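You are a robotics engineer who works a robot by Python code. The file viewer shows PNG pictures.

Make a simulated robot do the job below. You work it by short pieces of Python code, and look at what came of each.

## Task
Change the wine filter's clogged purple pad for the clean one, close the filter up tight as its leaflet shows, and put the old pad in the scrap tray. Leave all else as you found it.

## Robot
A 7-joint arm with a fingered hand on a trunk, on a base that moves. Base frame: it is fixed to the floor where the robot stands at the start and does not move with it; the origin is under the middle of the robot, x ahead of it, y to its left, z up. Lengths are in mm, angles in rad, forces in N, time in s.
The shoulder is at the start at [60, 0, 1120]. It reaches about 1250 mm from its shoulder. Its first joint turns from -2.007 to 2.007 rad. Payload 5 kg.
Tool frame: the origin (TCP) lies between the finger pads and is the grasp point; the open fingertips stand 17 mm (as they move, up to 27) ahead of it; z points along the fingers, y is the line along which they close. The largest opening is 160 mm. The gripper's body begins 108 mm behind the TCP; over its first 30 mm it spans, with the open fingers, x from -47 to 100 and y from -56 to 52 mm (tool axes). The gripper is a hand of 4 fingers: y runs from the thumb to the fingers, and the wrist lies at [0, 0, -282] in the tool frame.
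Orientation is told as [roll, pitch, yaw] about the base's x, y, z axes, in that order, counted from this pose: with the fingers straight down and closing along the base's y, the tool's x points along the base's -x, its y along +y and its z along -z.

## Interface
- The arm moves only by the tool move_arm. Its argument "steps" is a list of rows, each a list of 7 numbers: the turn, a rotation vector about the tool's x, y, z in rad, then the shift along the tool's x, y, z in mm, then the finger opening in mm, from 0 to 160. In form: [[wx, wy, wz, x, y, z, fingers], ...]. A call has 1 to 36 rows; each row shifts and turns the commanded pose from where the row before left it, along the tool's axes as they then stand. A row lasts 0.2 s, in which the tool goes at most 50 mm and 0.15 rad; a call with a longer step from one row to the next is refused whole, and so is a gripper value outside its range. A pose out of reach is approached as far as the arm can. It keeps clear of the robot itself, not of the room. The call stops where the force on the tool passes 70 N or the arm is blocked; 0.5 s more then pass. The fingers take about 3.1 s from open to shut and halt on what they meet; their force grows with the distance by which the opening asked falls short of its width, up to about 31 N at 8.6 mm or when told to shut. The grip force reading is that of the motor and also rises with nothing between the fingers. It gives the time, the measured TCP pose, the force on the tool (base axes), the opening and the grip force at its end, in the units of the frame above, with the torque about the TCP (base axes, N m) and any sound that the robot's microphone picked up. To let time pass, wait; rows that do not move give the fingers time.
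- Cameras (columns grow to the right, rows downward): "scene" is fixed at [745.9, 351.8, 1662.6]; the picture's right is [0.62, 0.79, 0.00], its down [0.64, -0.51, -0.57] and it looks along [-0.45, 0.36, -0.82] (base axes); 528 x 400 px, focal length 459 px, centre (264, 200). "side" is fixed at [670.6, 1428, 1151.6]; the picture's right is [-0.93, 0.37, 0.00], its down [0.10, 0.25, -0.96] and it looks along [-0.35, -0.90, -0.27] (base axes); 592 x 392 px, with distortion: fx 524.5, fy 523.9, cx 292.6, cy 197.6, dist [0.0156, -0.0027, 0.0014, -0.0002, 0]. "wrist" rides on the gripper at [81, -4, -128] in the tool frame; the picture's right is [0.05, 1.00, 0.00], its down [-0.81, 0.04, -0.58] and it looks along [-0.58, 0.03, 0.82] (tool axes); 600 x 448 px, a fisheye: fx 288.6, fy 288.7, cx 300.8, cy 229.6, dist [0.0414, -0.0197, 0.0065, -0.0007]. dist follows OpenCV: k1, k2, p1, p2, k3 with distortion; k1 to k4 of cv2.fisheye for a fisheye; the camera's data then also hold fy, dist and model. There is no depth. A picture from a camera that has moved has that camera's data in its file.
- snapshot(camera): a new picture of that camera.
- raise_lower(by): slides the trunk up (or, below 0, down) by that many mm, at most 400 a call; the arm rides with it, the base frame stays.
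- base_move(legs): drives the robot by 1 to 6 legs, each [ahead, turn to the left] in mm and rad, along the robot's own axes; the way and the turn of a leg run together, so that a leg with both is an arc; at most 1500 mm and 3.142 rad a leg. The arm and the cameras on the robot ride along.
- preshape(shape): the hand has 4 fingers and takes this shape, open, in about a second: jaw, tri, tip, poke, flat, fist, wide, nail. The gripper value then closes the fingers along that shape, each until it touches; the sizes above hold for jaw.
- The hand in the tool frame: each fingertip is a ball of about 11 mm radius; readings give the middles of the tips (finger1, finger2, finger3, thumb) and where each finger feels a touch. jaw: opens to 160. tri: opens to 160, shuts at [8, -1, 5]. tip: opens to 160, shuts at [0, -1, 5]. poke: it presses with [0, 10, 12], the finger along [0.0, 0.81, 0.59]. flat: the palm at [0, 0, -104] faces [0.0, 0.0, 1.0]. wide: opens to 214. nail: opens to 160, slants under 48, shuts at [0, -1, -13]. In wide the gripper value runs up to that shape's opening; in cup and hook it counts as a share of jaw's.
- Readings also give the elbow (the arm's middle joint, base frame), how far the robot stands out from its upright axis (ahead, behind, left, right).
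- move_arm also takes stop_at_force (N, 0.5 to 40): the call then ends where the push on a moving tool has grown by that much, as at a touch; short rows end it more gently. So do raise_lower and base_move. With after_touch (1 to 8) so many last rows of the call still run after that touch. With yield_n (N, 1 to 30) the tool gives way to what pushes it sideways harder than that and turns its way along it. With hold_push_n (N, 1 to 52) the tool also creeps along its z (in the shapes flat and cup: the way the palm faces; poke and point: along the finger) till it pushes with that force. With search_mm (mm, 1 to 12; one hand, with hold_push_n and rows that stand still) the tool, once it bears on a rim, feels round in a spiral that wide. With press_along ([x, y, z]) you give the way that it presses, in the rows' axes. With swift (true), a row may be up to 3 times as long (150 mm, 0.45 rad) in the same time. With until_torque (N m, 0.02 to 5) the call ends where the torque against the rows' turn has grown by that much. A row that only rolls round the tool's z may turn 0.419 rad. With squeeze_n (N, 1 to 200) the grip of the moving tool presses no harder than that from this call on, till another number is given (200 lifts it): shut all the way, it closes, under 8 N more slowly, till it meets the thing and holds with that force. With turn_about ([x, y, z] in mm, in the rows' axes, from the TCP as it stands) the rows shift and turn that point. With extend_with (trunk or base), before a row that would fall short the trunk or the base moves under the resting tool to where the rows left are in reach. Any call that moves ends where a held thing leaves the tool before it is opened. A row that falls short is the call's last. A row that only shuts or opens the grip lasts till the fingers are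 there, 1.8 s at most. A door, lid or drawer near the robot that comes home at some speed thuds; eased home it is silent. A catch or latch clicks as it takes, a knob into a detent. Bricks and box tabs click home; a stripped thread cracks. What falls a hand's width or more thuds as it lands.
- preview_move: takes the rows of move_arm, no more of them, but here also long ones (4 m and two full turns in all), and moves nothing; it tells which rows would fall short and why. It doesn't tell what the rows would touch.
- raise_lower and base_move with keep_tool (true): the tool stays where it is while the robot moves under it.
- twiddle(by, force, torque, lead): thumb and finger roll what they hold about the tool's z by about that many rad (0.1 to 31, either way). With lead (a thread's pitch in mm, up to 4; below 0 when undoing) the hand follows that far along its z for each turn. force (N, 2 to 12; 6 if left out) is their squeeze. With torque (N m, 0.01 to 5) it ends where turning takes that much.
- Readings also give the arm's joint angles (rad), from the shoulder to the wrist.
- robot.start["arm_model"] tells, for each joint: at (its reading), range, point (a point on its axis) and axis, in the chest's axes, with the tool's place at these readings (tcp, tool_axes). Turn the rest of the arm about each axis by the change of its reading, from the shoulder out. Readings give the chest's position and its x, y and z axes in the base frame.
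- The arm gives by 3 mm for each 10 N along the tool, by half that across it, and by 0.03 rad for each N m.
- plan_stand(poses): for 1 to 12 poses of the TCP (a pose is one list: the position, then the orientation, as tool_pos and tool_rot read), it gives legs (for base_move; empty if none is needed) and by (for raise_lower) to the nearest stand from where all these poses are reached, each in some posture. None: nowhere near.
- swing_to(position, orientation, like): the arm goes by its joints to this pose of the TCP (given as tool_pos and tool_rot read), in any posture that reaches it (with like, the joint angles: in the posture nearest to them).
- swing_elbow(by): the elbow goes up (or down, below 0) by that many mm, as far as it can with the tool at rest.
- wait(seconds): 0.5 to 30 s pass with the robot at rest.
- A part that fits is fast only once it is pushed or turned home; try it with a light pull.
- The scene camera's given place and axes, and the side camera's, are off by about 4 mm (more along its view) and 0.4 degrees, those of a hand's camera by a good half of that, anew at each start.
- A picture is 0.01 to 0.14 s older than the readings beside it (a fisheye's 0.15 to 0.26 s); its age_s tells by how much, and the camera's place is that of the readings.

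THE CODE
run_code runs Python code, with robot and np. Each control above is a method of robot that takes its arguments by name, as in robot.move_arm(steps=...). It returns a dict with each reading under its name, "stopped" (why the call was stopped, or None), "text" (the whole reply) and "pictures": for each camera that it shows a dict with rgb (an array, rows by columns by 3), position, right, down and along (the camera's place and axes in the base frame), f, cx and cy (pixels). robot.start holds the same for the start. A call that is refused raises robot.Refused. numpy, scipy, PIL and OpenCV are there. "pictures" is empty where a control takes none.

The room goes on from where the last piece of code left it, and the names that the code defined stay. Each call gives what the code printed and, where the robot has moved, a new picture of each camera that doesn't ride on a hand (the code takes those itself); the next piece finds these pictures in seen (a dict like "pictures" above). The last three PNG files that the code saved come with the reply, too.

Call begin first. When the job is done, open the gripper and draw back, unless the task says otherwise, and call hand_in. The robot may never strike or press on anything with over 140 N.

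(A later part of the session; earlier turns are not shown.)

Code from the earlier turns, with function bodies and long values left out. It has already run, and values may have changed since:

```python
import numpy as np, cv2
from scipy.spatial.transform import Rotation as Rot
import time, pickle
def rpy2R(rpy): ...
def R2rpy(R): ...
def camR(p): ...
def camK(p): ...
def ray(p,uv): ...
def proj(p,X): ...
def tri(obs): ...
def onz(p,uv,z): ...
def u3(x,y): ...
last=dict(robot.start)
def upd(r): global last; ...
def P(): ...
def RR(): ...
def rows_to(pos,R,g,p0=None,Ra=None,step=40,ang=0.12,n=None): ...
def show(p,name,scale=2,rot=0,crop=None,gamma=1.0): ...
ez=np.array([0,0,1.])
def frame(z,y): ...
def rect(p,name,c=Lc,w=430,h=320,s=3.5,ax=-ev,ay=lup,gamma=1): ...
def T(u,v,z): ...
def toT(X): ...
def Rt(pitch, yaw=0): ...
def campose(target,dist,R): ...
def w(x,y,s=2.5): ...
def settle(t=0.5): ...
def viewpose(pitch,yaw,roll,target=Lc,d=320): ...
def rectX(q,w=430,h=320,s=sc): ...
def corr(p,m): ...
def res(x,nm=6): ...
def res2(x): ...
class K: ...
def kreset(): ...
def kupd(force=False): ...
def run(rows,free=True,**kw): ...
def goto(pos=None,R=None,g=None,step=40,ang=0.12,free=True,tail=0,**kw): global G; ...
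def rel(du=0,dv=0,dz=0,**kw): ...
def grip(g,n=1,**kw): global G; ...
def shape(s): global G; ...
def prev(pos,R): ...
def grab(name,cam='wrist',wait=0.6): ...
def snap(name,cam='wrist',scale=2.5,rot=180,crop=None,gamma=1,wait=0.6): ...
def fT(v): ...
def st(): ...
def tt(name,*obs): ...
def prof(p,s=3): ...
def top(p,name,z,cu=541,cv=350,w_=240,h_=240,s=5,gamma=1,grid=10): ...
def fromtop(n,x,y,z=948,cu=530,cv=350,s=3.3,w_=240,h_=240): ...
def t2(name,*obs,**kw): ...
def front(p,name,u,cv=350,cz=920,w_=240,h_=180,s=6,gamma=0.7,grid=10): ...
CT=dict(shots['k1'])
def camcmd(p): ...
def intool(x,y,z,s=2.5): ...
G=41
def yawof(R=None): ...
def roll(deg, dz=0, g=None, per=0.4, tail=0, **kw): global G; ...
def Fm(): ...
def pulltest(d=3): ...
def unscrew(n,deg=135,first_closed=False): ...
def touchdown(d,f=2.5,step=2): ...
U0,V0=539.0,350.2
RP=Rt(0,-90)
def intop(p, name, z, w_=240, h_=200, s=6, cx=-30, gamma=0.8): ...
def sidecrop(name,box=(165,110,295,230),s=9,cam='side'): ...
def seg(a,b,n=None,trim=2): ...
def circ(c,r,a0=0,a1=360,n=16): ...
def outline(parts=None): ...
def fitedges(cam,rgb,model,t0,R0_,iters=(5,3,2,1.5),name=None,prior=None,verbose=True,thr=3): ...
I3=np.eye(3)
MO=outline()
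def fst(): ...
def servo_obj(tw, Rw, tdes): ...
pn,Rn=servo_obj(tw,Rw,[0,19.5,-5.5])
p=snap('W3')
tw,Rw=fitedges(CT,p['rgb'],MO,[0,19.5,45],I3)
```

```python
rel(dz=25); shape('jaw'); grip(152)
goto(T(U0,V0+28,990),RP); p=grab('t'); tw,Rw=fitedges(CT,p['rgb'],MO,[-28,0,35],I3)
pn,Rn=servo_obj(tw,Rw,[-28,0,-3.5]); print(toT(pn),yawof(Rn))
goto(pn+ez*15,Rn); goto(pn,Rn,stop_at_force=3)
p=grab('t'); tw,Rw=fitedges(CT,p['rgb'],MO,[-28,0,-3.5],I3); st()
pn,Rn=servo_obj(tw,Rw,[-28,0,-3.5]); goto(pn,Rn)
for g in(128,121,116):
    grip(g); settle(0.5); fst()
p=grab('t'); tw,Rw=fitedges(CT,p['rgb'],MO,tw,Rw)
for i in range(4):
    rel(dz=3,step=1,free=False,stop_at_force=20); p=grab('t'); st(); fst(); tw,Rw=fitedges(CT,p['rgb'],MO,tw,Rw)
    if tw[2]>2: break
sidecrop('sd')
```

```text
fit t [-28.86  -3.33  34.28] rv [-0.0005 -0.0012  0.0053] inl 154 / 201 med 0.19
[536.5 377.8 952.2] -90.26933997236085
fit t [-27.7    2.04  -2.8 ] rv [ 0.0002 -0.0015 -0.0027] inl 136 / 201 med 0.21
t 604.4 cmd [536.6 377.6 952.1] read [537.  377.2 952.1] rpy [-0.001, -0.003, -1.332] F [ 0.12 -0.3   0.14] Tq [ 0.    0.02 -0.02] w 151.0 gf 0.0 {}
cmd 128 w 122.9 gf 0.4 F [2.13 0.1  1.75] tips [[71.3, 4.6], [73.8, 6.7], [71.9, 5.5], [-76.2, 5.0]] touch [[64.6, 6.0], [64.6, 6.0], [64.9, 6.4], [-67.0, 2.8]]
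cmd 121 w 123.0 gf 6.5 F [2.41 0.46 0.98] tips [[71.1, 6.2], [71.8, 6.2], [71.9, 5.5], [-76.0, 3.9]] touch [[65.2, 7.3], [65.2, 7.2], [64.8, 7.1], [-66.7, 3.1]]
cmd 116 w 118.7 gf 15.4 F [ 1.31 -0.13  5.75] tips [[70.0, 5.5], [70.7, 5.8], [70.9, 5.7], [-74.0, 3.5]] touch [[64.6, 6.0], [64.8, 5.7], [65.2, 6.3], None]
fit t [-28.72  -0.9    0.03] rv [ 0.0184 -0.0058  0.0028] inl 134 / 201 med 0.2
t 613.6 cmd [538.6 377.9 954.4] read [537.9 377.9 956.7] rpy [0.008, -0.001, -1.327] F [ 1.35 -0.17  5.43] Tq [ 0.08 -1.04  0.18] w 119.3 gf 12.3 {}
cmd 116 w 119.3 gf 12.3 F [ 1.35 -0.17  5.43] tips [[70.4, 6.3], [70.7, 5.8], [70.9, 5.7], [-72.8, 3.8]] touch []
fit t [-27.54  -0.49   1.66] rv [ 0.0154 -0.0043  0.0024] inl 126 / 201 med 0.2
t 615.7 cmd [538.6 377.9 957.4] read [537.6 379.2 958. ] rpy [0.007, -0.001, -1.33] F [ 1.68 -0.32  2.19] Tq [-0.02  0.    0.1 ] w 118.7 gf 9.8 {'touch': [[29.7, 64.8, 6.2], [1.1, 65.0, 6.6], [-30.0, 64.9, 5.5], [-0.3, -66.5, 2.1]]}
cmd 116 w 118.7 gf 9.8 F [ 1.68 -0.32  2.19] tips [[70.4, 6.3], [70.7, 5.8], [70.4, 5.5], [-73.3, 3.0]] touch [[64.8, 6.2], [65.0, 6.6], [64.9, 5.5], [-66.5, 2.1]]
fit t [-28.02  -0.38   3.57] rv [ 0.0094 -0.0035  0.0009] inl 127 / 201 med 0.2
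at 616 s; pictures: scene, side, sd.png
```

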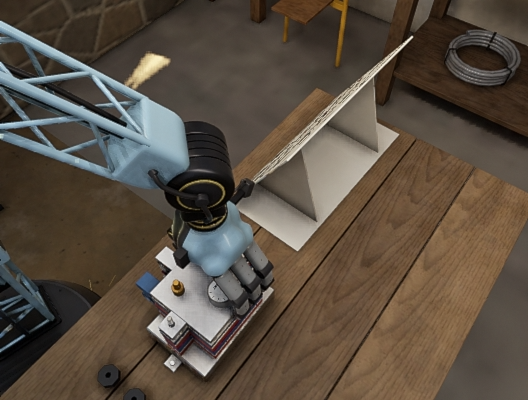

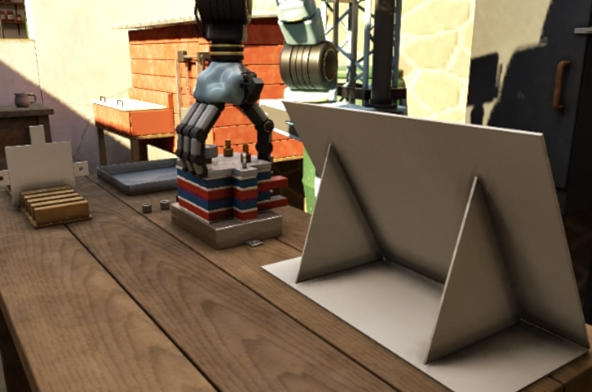

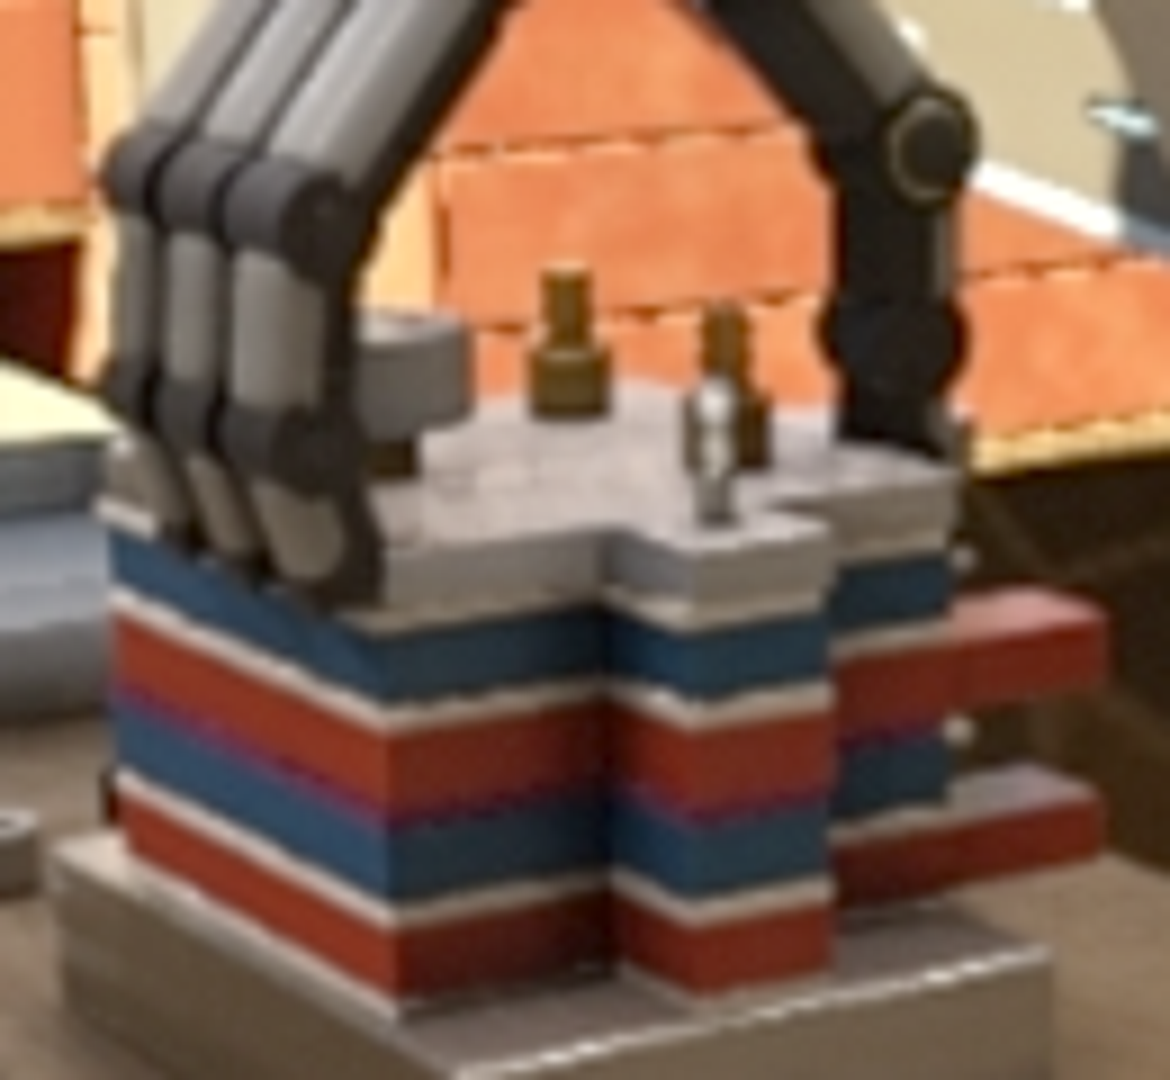

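```python
def regrip_pose(tdes,guess,model=None):
    p=grab('t'); tw,Rw=fitedges(CT,p['rgb'],model or MO,guess,I3)
    pn,Rn=servo_obj(tw,Rw,tdes); goto(pn,Rn,stop_at_force=4)
    p=grab('t'); return fitedges(CT,p['rgb'],model or MO,tdes,I3)
grip(150); settle(0.5); kreset(); goto(R=RP)
tw,Rw=regrip_pose([-28,0,-3.5],[-28,0,3])
tw,Rw=regrip_pose([-28,0,-3.5],tw)
grip(138); grip(0,squeeze_n=200); settle(0.5); fst()
p=grab('t'); tw,Rw=fitedges(CT,p['rgb'],MO,tw,Rw)
for i in range(4):
    rel(dz=3,step=3,free=False); p=grab('t'); print(toT(P()),fT(last['wrist_torque'])); fst(); tw,Rw=fitedges(CT,p['rgb'],MO,tw,Rw)
    if tw[2]>2.5: break
sidecrop('sd')
```

```text
fit t [-27.18  -0.78   3.14] rv [ 0.0021 -0.0012  0.0085] inl 138 / 201 med 0.2
fit t [-29.24   0.38  -3.37] rv [ 0.0008 -0.0013 -0.0004] inl 142 / 201 med 0.21
fit t [-29.25   0.35  -3.37] rv [ 0.0001 -0.001  -0.0003] inl 141 / 201 med 0.2
fit t [-27.32  -0.17  -3.59] rv [ 0.0003 -0.0008  0.0002] inl 139 / 201 med 0.2
cmd 0 w 119.7 gf 31.4 F [1.49 0.3  9.26] tips [[71.8, 6.2], [71.8, 6.3], [72.3, 6.0], [-71.8, 3.5]] touch [[66.8, 5.7], [67.5, 5.6], [68.0, 6.1], [-65.5, 4.0]]
fit t [-26.83   1.02   0.76] rv [ 0.0032 -0.0041  0.0029] inl 120 / 201 med 0.2
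[538.5 378.9 957.3] [-0.05  0.08  0.03]
cmd 0 w 118.4 gf 31.4 F [2.16 0.12 7.47] tips [[71.8, 6.2], [71.8, 6.3], [72.3, 6.0], [-71.7, 4.1]] touch []
fit t [-26.93   0.9    2.66] rv [ 0.0049 -0.0069  0.0037] inl 121 / 201 med 0.26
at 633 s; pictures: scene, side, sd.png
```

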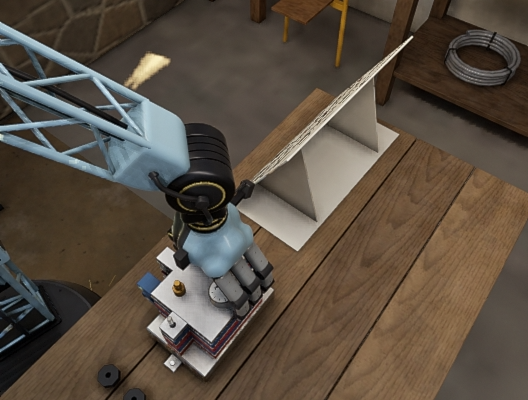

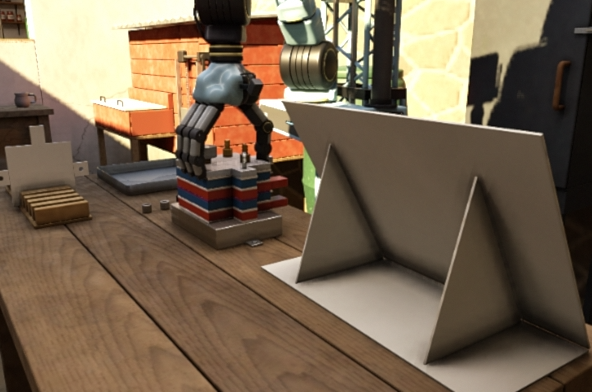

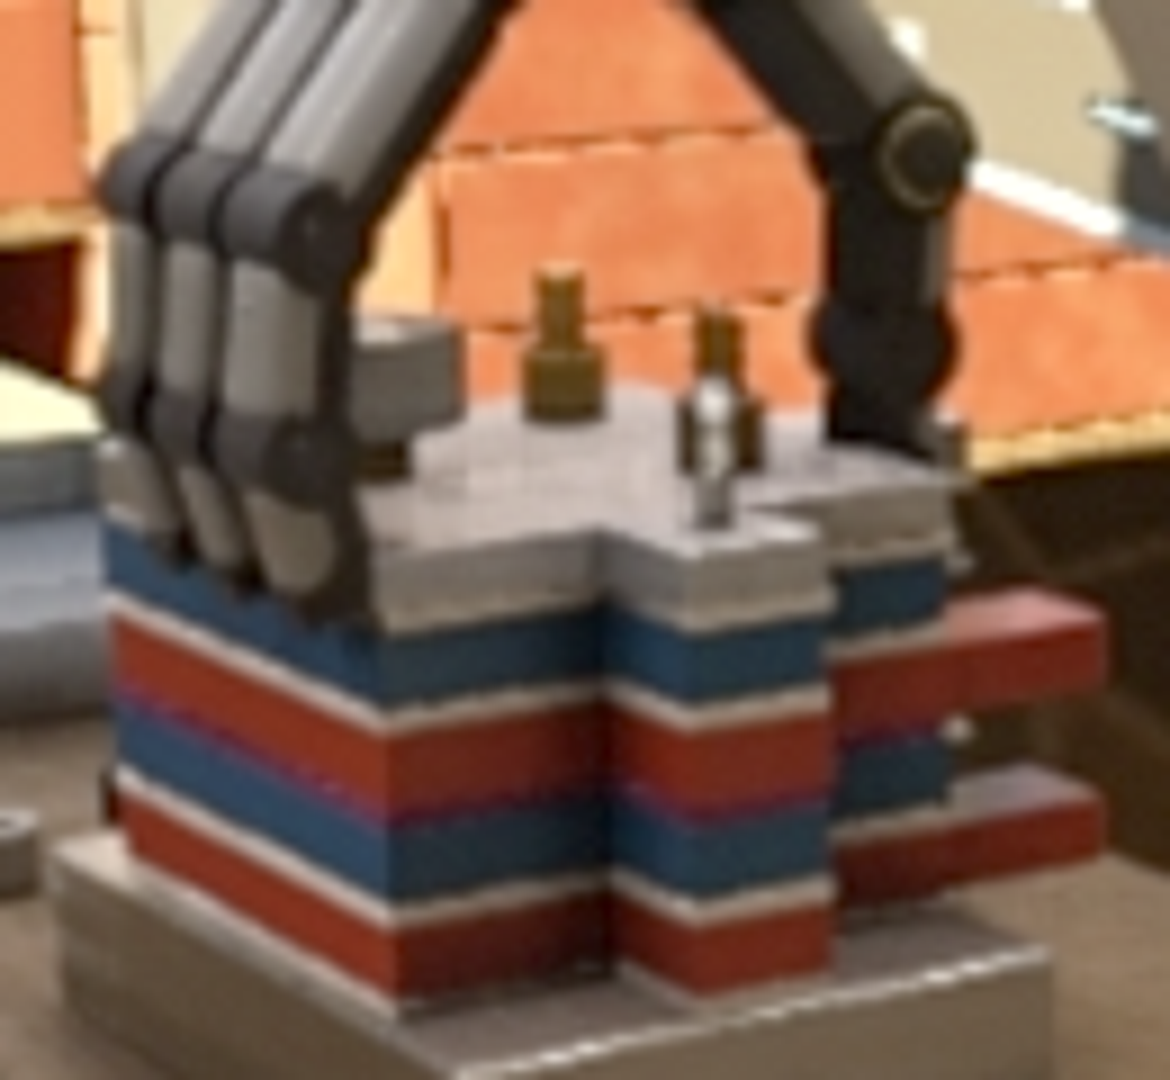

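```python
def sample(n=6):
    for i in range(n):
        r=run([[0,0,0,0,0,0,float(G)]],free=False)
        print(r['time_s'],fT(r['contact_force']),fT(r['wrist_torque']),r['gripper_width'],r['grasp_force'],r.get('touch'))
sample(8)
p=snap('L5'); tw,Rw=fitedges(CT,p['rgb'],MO,tw,Rw)
print(last['text'])
```

```text
633.2 [ 2.89 -0.82 10.2 ] [ 0.05 -0.04  0.02] 118.5 31.1 None
634.2 [ 1.34 -0.85 11.9 ] [-0.   -0.09  0.1 ] 120.1 31.2 None
634.9 [ 2.72 -0.68 13.6 ] [0.1  0.09 0.13] 119.1 31.3 None
635.7 [-0.17  0.15  7.  ] [-0.07  0.07 -0.03] 119.0 30.8 [[29.8, 67.7, 6.4], [0.0, 67.4, 6.9], [-30.2, 66.8, 6.2], [0.4, -65.0, 4.4]]
636.4 [ 2.47  0.   10.5 ] [0.12 0.06 0.23] 119.1 31.3 None
637.2 [ 0.02 -0.32  8.2 ] [-0.02  0.05  0.05] 119.1 30.9 [[30.2, 66.6, 6.2], [0.5, 67.1, 5.6], [-29.9, 67.0, 5.7], [0.7, -65.7, 2.2]]
637.9 [-0.8  -0.32  5.  ] [-0.05  0.04  0.  ] 118.8 31.0 [[30.2, 66.9, 5.8], [0.0, 66.9, 6.6], [-30.0, 67.8, 6.1], [0.4, -64.3, 4.4]]
638.6 [0.15 0.17 6.7 ] [-0.06 -0.03  0.01] 118.8 30.4 [[30.6, 66.8, 5.9], [0.0, 66.8, 6.2], [-29.9, 67.9, 5.8], [-0.4, -65.1, 4.4]]
fit t [-26.79   1.55   2.35] rv [ 0.0021 -0.005   0.0009] inl 118 / 201 med 0.22
time_s: 639.2
tool_pos: [430.8, 497.3, 956.2]
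tool_rot: [0.001, 0.0, -1.33]
contact_force: [-0.4, 0.0, 8.0]
mean force: [0.53, 0.24, 7.99]
wrist_torque: [0.12, 0.07, 0.2]
gripper_width: 118.8
grasp_force: 30.7
shape: jaw
fingertips: [[29.1, 71.3, 6.1], [0.3, 72.0, 7.5], [-30.3, 72.4, 6.0], [-0.2, -70.8, 3.5]]
joint angles: [-0.712, 0.499, 0.274, 1.895, -0.188, 0.77, 0.85]
elbow: [260.4, 188.3, 1540.2]
trunk travel left (down, up): [-476.0, 514.0]
robot x, y, heading: [1.0, 0.8, 0.003]
stands out: [531.0, 310.0, 602.0, 350.0]
chest position: [0.0, -1.2, 1121.0]
chest axes: [[1.0, 0.0, 0.0001], [0.0, 1.0, 0.0], [-0.0001, 0.0, 1.0]]
at 640 s; pictures: scene, side, L5.png
```

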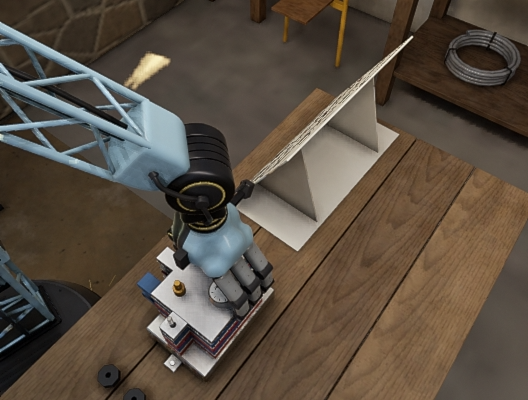

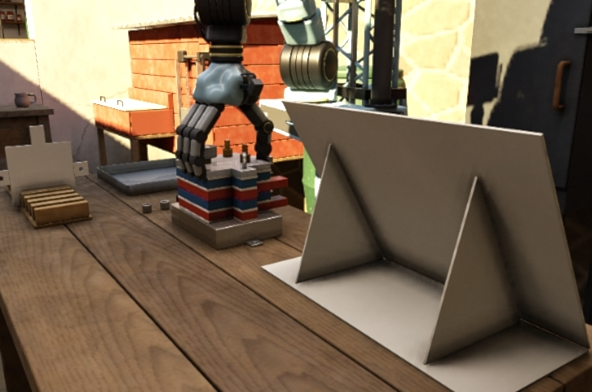

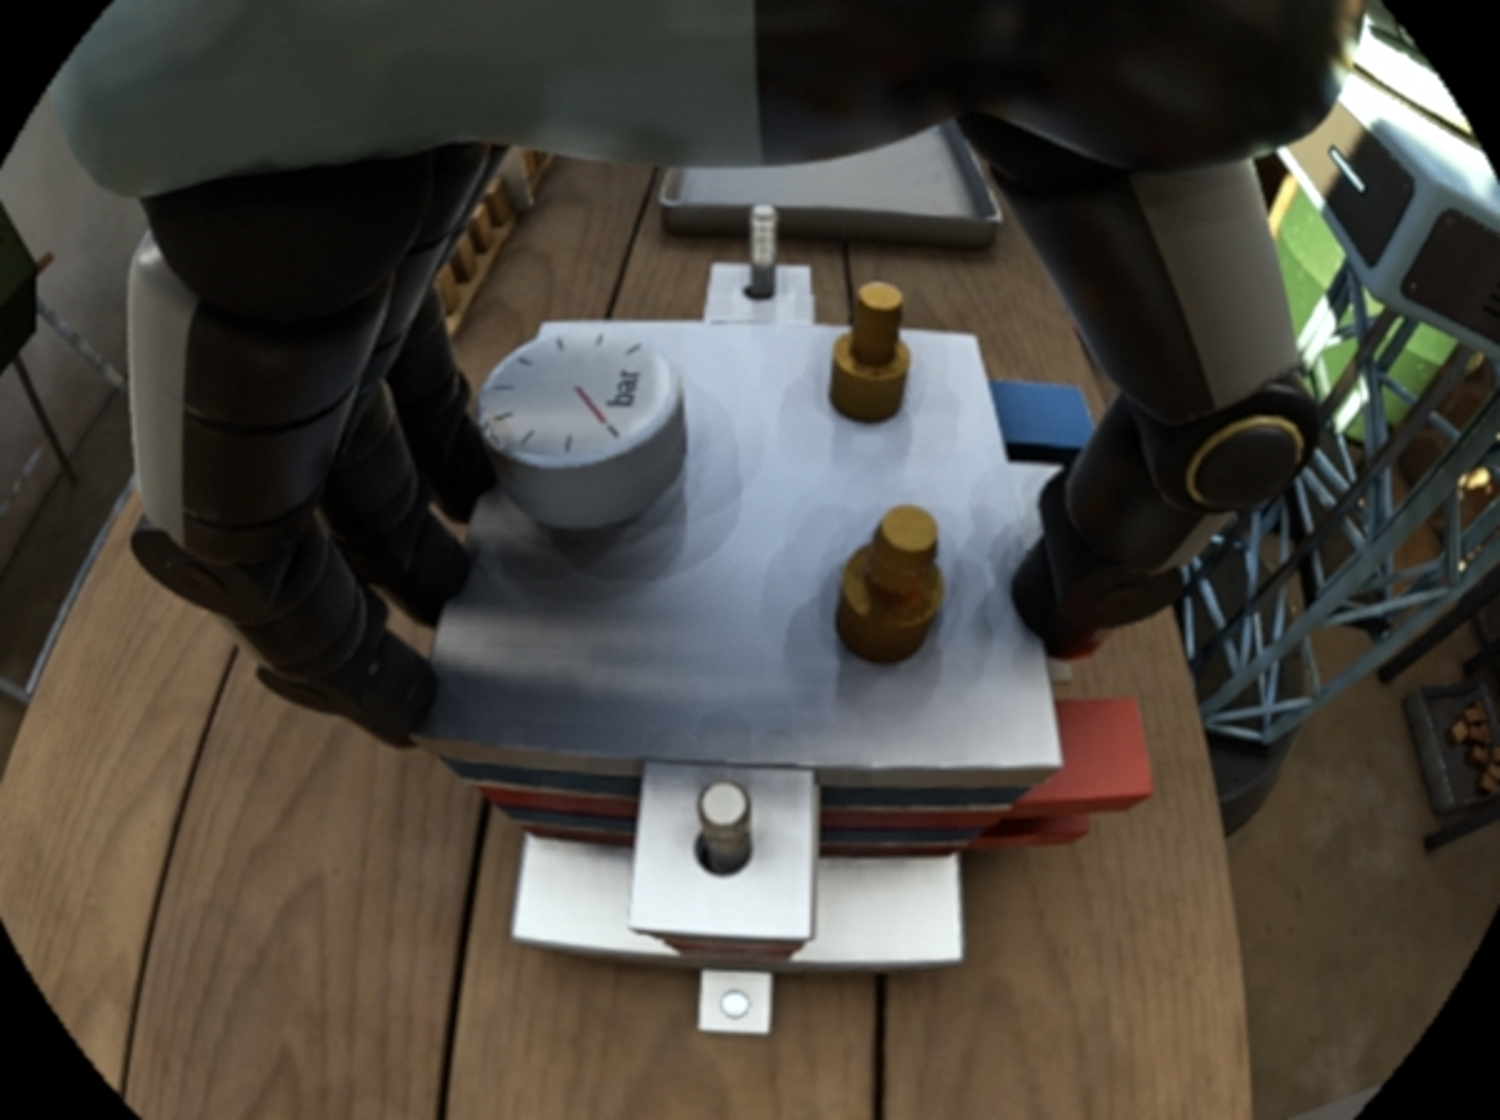

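```python
def duty(n=6):
    o=[];Fs=[]
    for i in range(n):
        r=run([[0,0,0,0,0,0,float(G)]],free=False); o.append(sum(t is not None for t in r.get('touch',[]))); Fs.append(r['contact_force'][2])
    ft=np.array(r['fingertips'])
    print('touch',o,'Fz',Fs,'w',r['gripper_width'],'gf',r['grasp_force'],'tipsum',(ft[:3,1].mean()-ft[3,1]).round(1))
t0=time.time()
for sq in(18,9):
    grip(0,squeeze_n=sq); duty(5)
    p=grab('t',wait=0); tw,Rw=fitedges(CT,p['rgb'],MO,tw,Rw)
print(time.time()-t0,last['time_s'])
grip(150); duty(2)
p=grab('t'); tw,Rw=fitedges(CT,p['rgb'],MO,[-27,1,0],I3)
```

```text
touch [0, 4, 4, 4, 4] Fz [11.0, 7.0, 6.8, 6.4, 5.6] w 121.4 gf 18.3 tipsum 145.1
fit t [-26.82   1.37   1.81] rv [-0.0032 -0.0037  0.0007] inl 121 / 201 med 0.2
touch [4, 0, 0, 4, 0] Fz [4.6, 6.4, 5.8, 4.2, 4.2] w 122.8 gf 9.3 tipsum 145.5
fit t [-27.26   1.03   0.73] rv [-0.0032 -0.0028  0.0063] inl 124 / 201 med 0.19
203.57884120941162 652.2
touch [0, 0] Fz [-0.8, 0.2] w 149.8 gf 0.1 tipsum 172.8
fit t [-27.49   0.83   0.31] rv [ 0.0012 -0.0015  0.0049] inl 140 / 201 med 0.2
at 656 s; pictures: scene, side
```

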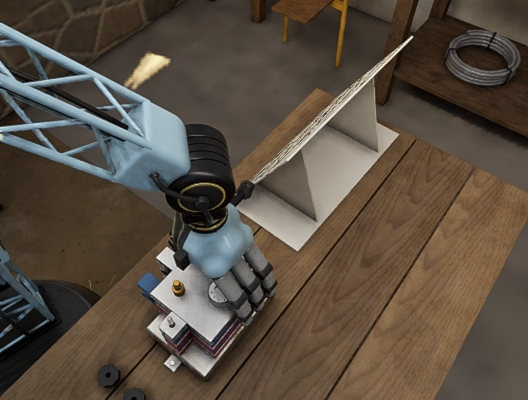

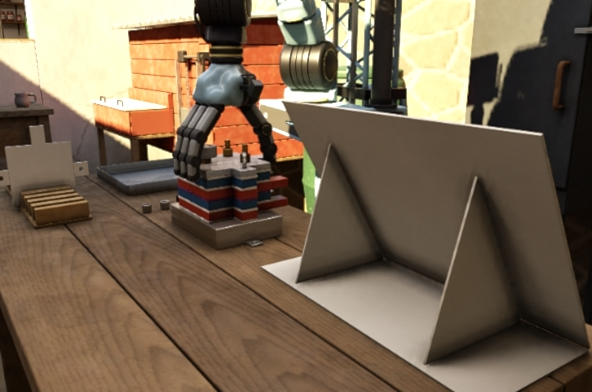

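```python
t0=time.time()
tw,Rw=regrip_pose([-28,0,-1],tw)
grip(138)
e=0.02
rows=[[0,0,0,0,0,-e,0]]*3+[[0,0,0,0,0,-7,0]]*2
G=0; r=run(rows,free=False,squeeze_n=200); settle(0.5); st(); fst()
p=grab('t',wait=0); tw,Rw=fitedges(CT,p['rgb'],MO,[-28,0,2],I3)
duty(3); sidecrop('sd'); print(time.time()-t0)
```

```text
fit t [-27.46   0.84   0.23] rv [ 0.0005 -0.001   0.0047] inl 138 / 201 med 0.2
fit t [-27.78   0.97  -2.41] rv [ 0.0014 -0.0021 -0.0042] inl 136 / 201 med 0.21
t 661.2 cmd [538.5 378.5 966.9] read [540.4 379.5 971.5] rpy [0.002, 0.001, -1.34] F [ 3.49 -0.43 10.01] Tq [ 0.09 -0.02  0.07] w 99.4 gf 31.6 {'touch': [[25.9, 62.7, 18.4], [-3.9, 63.4, 17.4], [-29.8, 57.4, 6.9], [-0.2, -65.5, 16.8]]}
cmd 0 w 99.4 gf 31.6 F [ 3.49 -0.43 10.01] tips [[59.9, 6.8], [61.0, 6.9], [61.3, 7.2], [-59.6, 5.4]] touch [[62.7, 18.4], [63.4, 17.4], [57.4, 6.9], [-65.5, 16.8]]
fit t [-27.51  -0.62   2.05] rv [-0.0258 -0.0381 -0.0104] inl 40 / 201 med 0.25
touch [4, 4, 4] Fz [8.5, 8.2, 7.9] w 99.0 gf 31.4 tipsum 120.3
43.36129307746887
at 662 s; pictures: scene, side, sd.png
```

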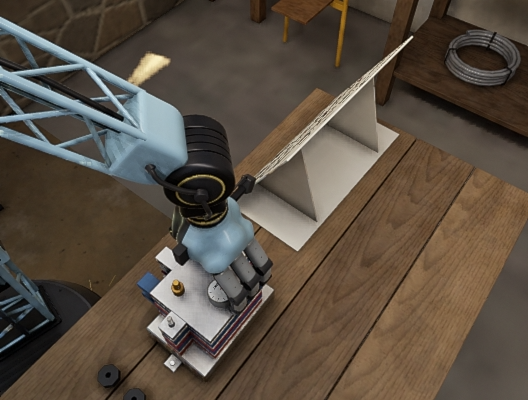

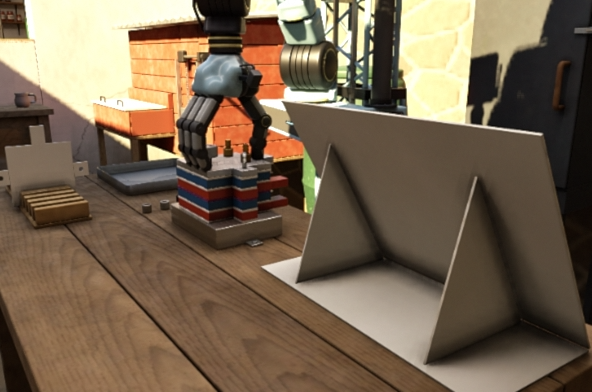

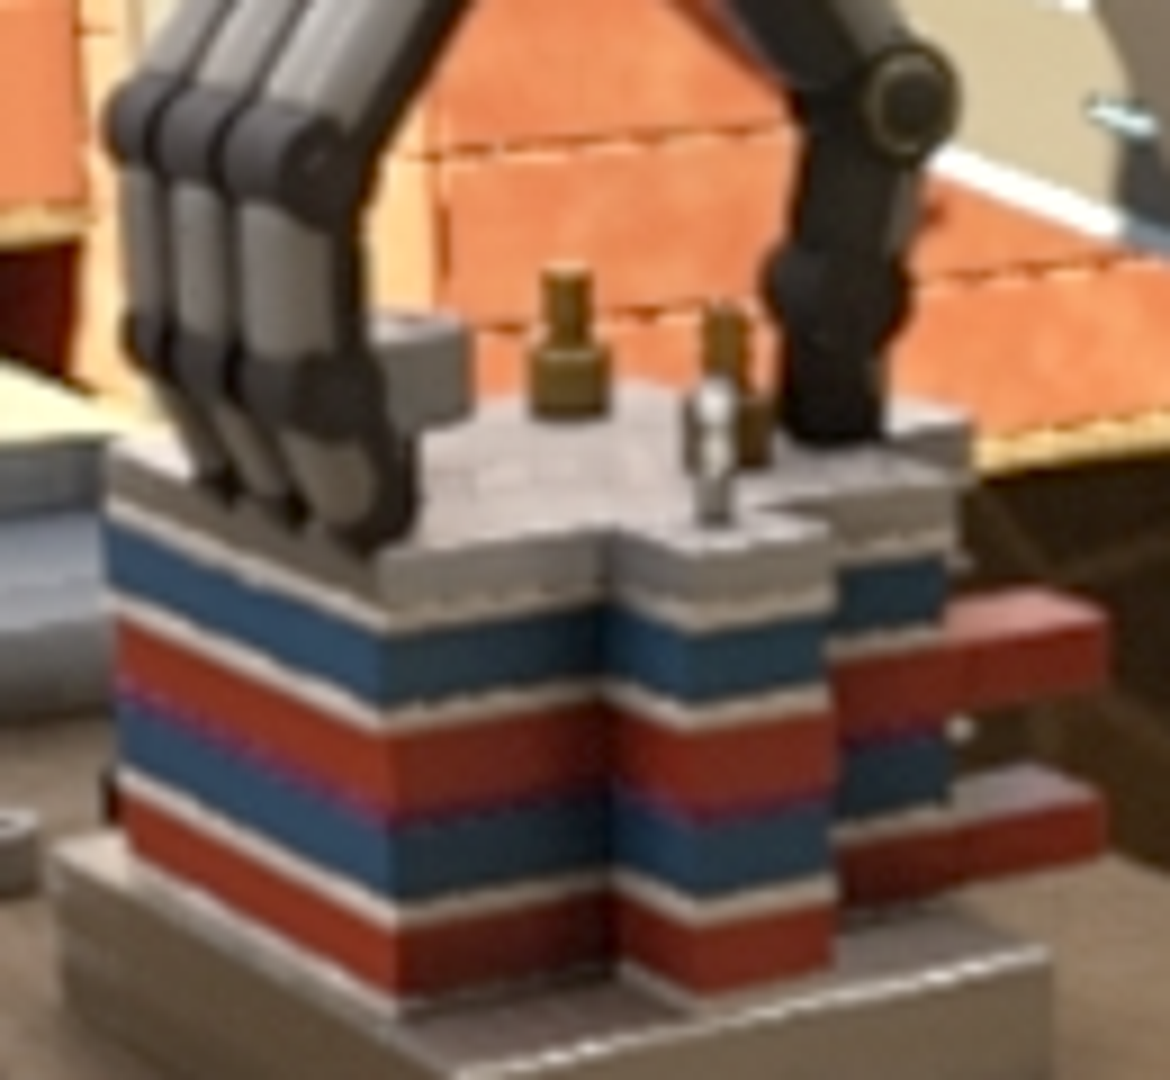

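```python
rel(dz=6,free=False); grip(130); kreset(); goto(T(U0,V0+20,1030),RP); shape('tip'); grip(62)
goto(T(U0+35.5,V0,1025),RP); p=snap('G0'); tw,Rw=fitedges(CT,p['rgb'],MO,[0,-35.5,70],I3)
q=dict(CT); q['rgb']=p['rgb']
intop(p,'G0t',tw[2]-32,w_=120,h_=120,s=8,cx=0);
```

```text
fit t [  0.71 -34.42  67.95] rv [0.0031 0.0012 0.0001] inl 145 / 201 med 0.16
at 670 s; pictures: scene, side, G0.png, G0t.png
```

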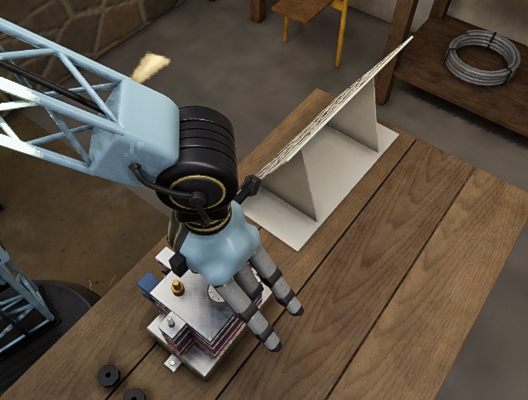

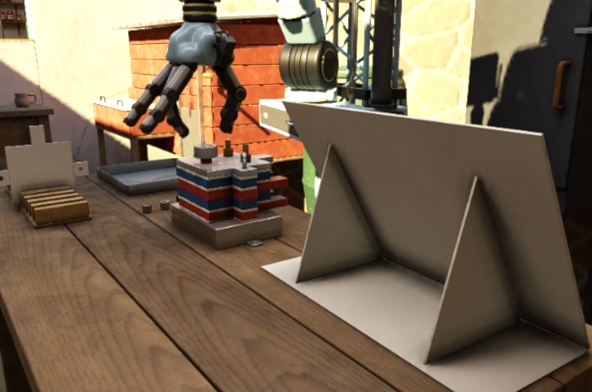

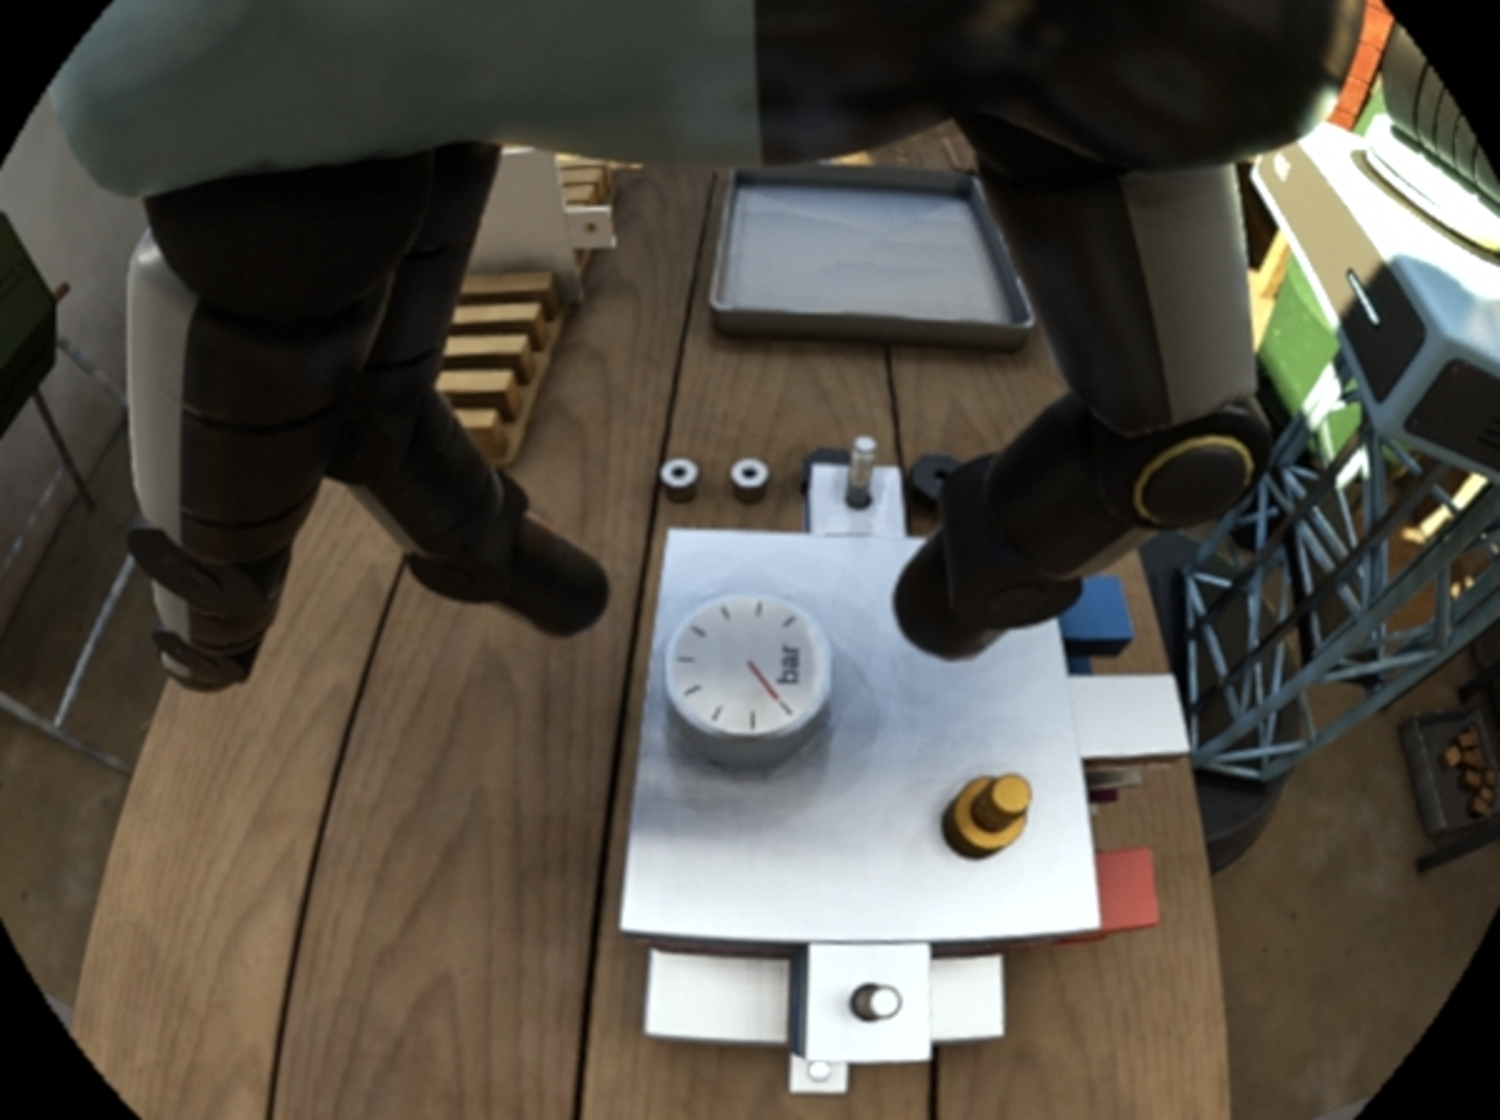

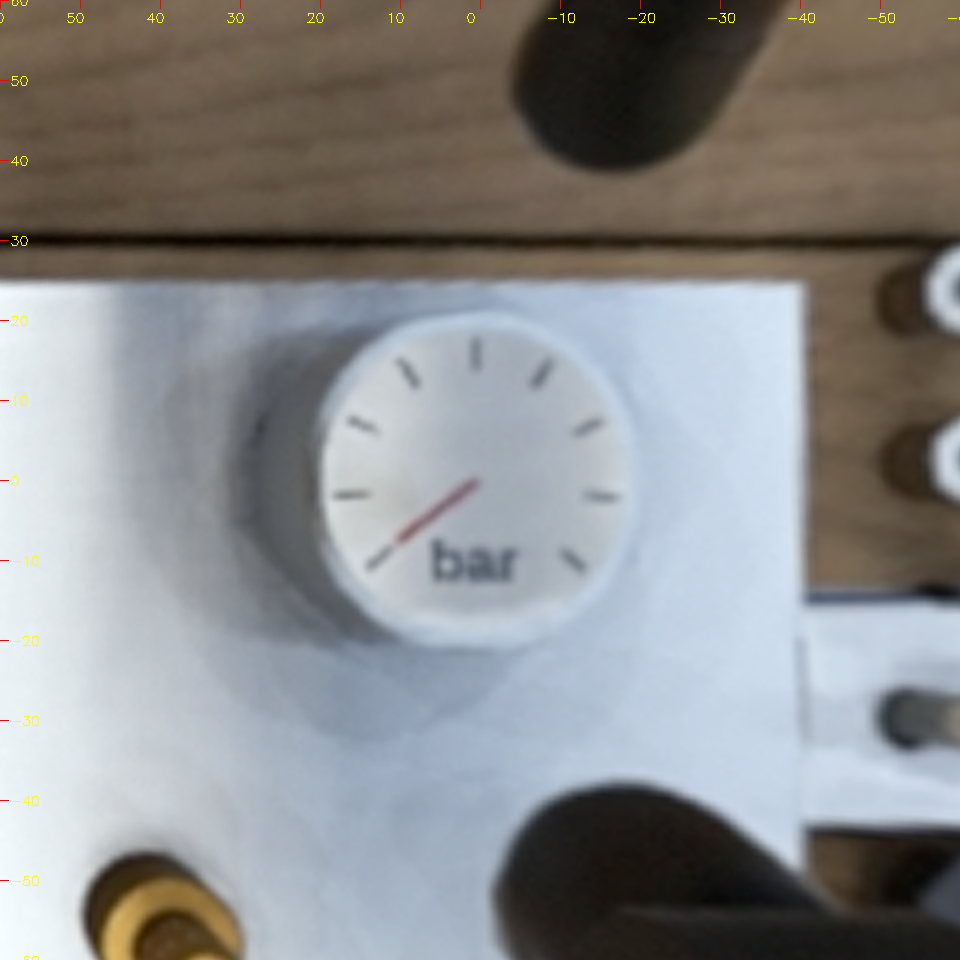

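```python
pn,Rn=servo_obj(tw,Rw,[0,-35,24]); goto(pn+ez*12,Rn); goto(pn,Rn,stop_at_force=3)
tw,Rw=regrip_pose([0,-35,24],[0,-35,24])
t0=time.time(); grip(48); grip(0,squeeze_n=200); duty(3); fst()
p=grab('t',wait=0); tw,Rw=fitedges(CT,p['rgb'],MO,tw,Rw)
rel(dz=12,step=4,free=False); settle(0.5); st(); fst()
p=snap('G1',wait=0); tw,Rw=fitedges(CT,p['rgb'],MO,tw,Rw,iters=(8,5,3,2,1.5)); sidecrop('sd'); print(time.time()-t0)
```

```text
fit t [  1.46 -35.93  25.87] rv [ 0.0042 -0.0041  0.0005] inl 118 / 201 med 0.24
fit t [ -0.24 -34.37  23.16] rv [ 0.0007  0.005  -0.0003] inl 114 / 201 med 0.31
touch [2, 2, 2] Fz [-0.7, 0.8, -0.3] w 38.7 gf 30.8 tipsum 105.7
cmd 0 w 38.7 gf 30.8 F [-0.21 -0.38  0.03] tips [[94.9, 4.3], [29.5, 5.9], [101.6, 2.3], [-30.4, 3.7]] touch [None, [21.8, 6.1], None, [-21.2, 3.7]]
fit t [ -0.27 -34.45  22.24] rv [0.001  0.0064 0.0002] inl 117 / 201 med 0.29
t 678.9 cmd [573.  351.8 990.8] read [573.  350.8 990.8] rpy [0.007, -0.003, -1.33] F [ 0.27  0.24 -7.39] Tq [ 0.   -0.29  0.  ] w 38.6 gf 30.6 {'touch': [None, [0.7, 21.4, 5.6], None, [0.0, -22.1, 4.0]]}
cmd 0 w 38.6 gf 30.6 F [ 0.27  0.24 -7.39] tips [[94.9, 4.3], [28.3, 6.0], [101.6, 2.3], [-31.9, 4.3]] touch [None, [21.4, 5.6], None, [-22.1, 4.0]]
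fit t [ -0.35 -34.66  23.63] rv [-0.0148 -0.001  -0.0007] inl 146 / 201 med 0.21
27.03599190711975
at 679 s; pictures: scene, side, G1.png, sd.png
```

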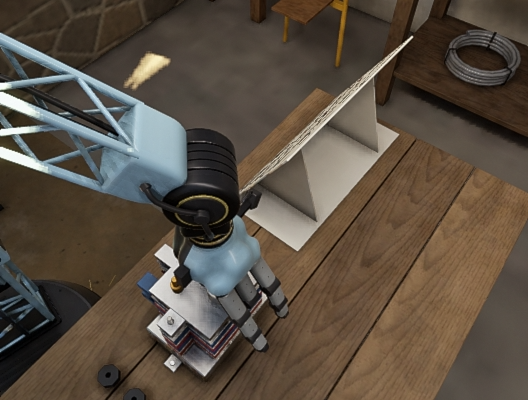

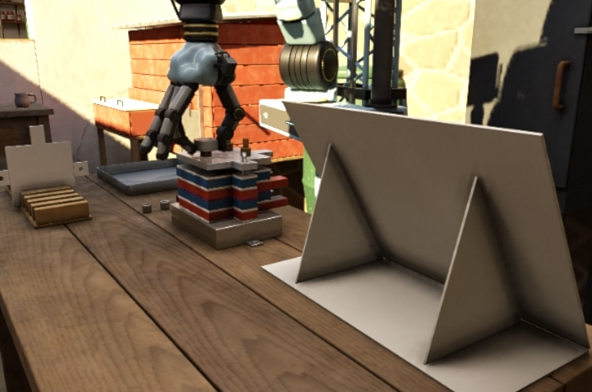

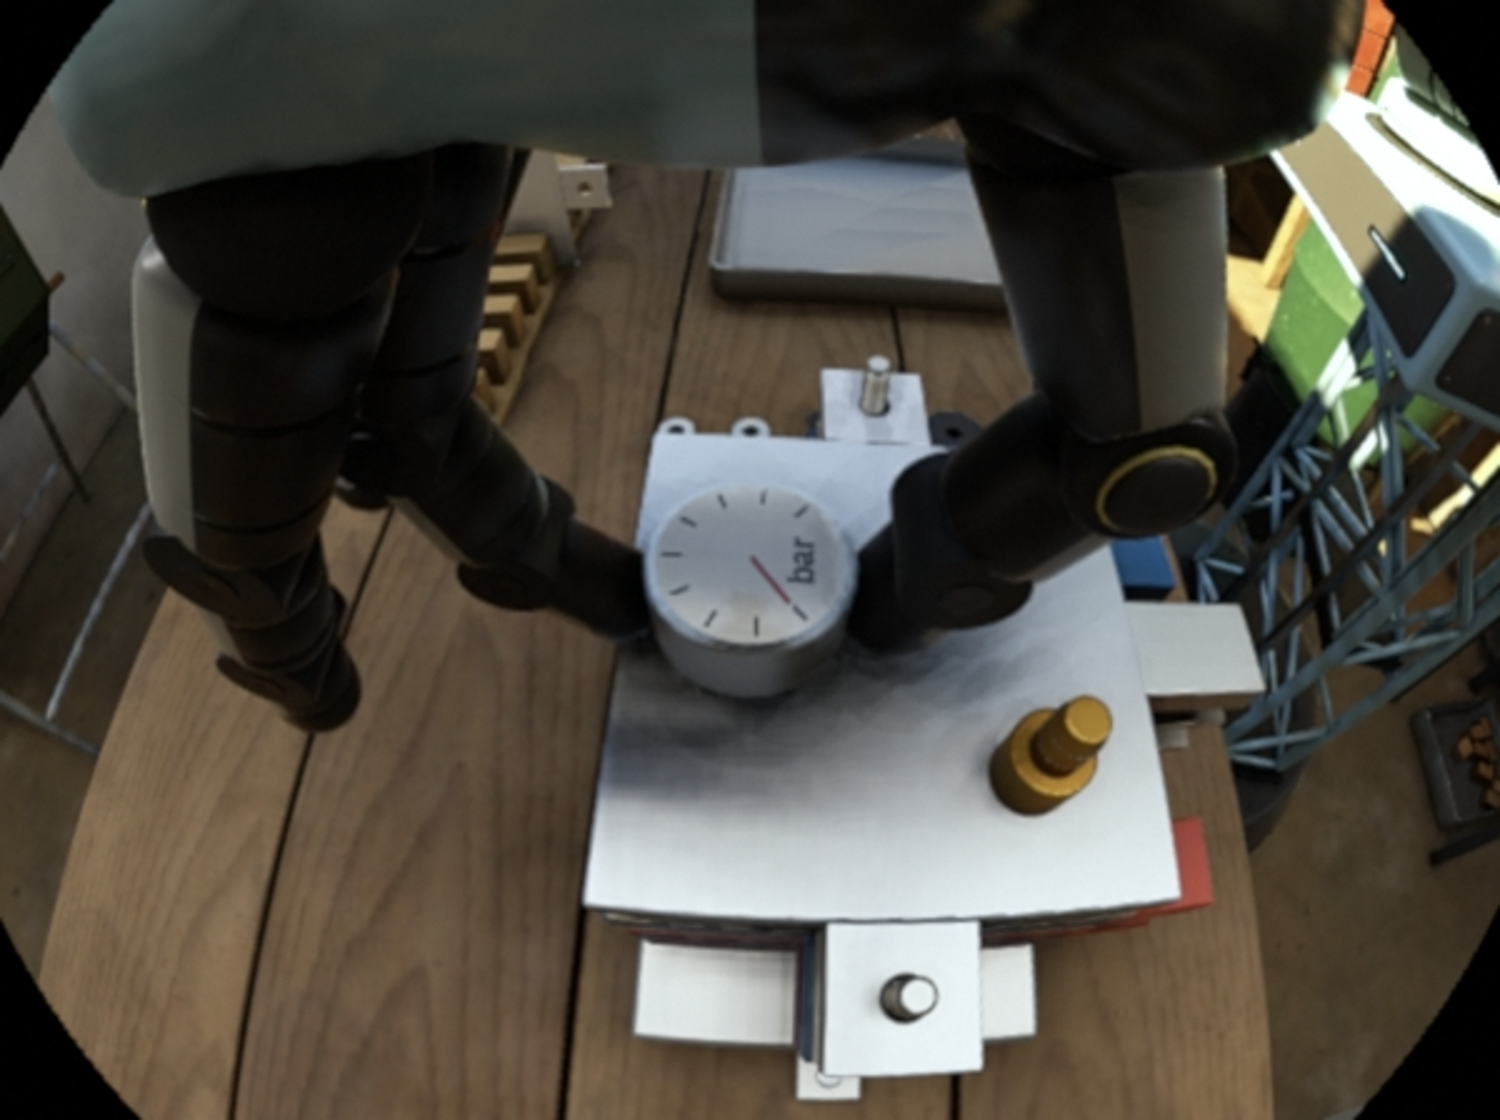

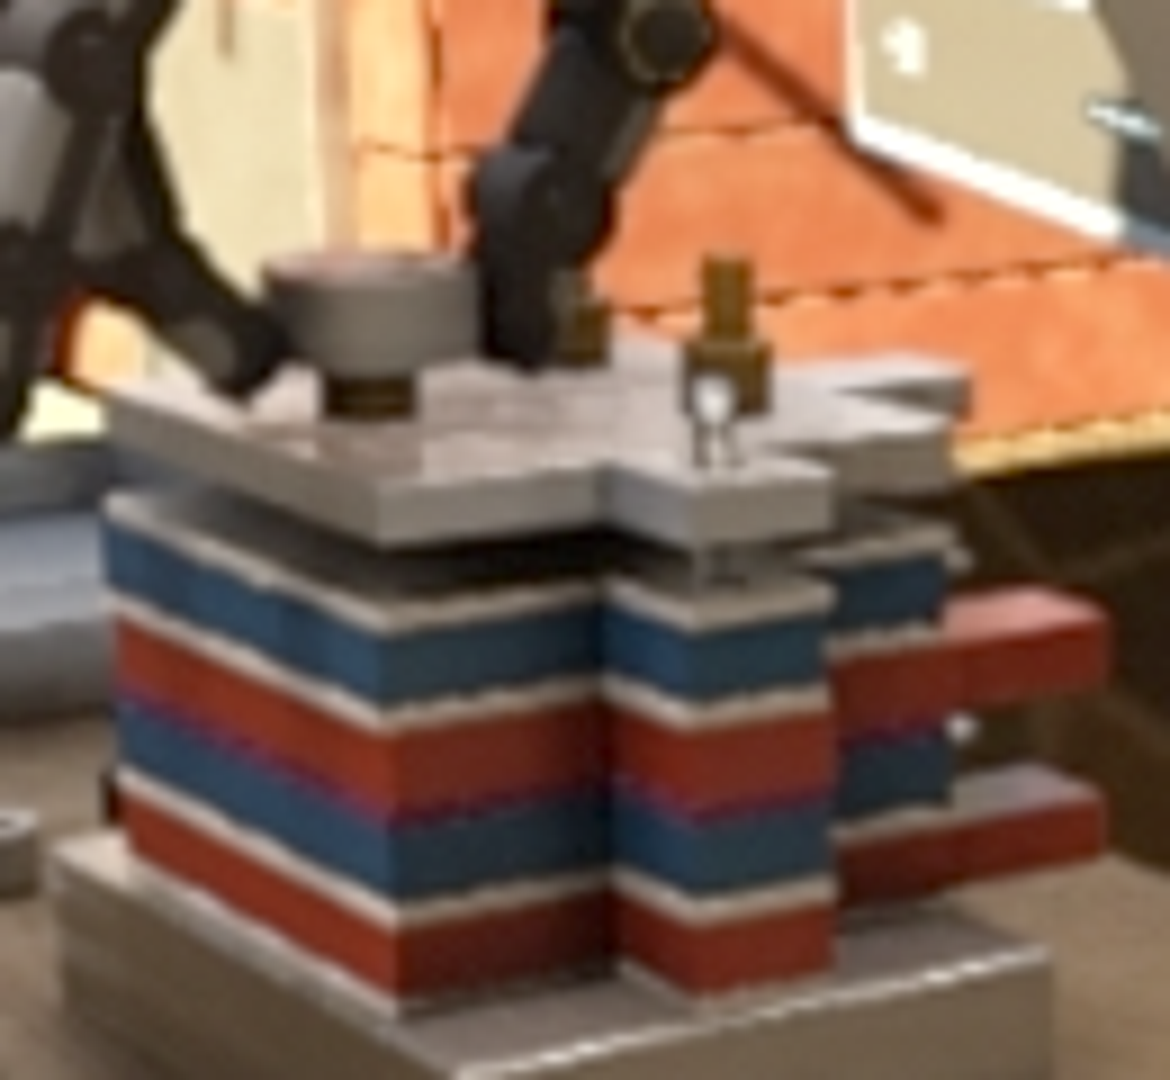

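```python
rel(dz=34,step=4,free=False,stop_at_force=6); p=snap('G2'); st(); tL,RL=fitedges(CT,p['rgb'],MO,tw,Rw)
lid_over=(K.p.copy(),K.R.copy(),tL.copy(),RL.copy())
rel(dz=15,step=10,free=False)
goto(T(805,420,1040),step=20,free=False); goto(T(805,420,875),step=20,free=False); st()
tw,Rw=fitedges(CT,grab('t')['rgb'],MO,tw,Rw)
touchdown(30,f=5,step=2)
```

```text
t 681.7 cmd [ 573.   351.8 1024.8] read [ 574.   353.4 1026.2] rpy [0.0, -0.003, -1.327] F [ 0.1  -0.09 -7.17] Tq [ 0.01 -0.27  0.02] w 38.6 gf 31.3 {'touch': [None, [0.7, 21.1, 6.0], None, [0.5, -22.1, 4.0]]}
fit t [ -0.44 -34.66  23.79] rv [-0.0196  0.0008 -0.0009] inl 151 / 201 med 0.2
t 687.9 cmd [805. 420. 875.] read [805.5 421.7 876.8] rpy [0.001, -0.004, -1.328] F [ 0.39 -0.51 -7.1 ] Tq [ 0.01 -0.31  0.01] w 38.2 gf 31.7 {'touch': [None, [-0.3, 20.8, 6.3], None, [0.3, -24.2, 4.3]]}
fit t [ -0.3  -34.48  24.35] rv [-0.0265  0.0009 -0.0019] inl 161 / 201 med 0.2
STOP stopped in row 14: the force on the tool changed by as much as was asked; the commanded pose now lies on the row's line, as far along as the tool got
t 692.4 cmd [805.5 420.5 855.6] read [805.2 420.3 855.5] rpy [-0.007, -0.004, -1.329] F [ 0.37  0.25 -4.67] Tq [-0.01 -0.02 -0.02] w 38.2 gf 31.0 {'touch': [None, [-0.2, 21.0, 5.4], None, [-0.3, -21.8, 4.0]]}
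at 692 s; pictures: scene, side, G2.png
```

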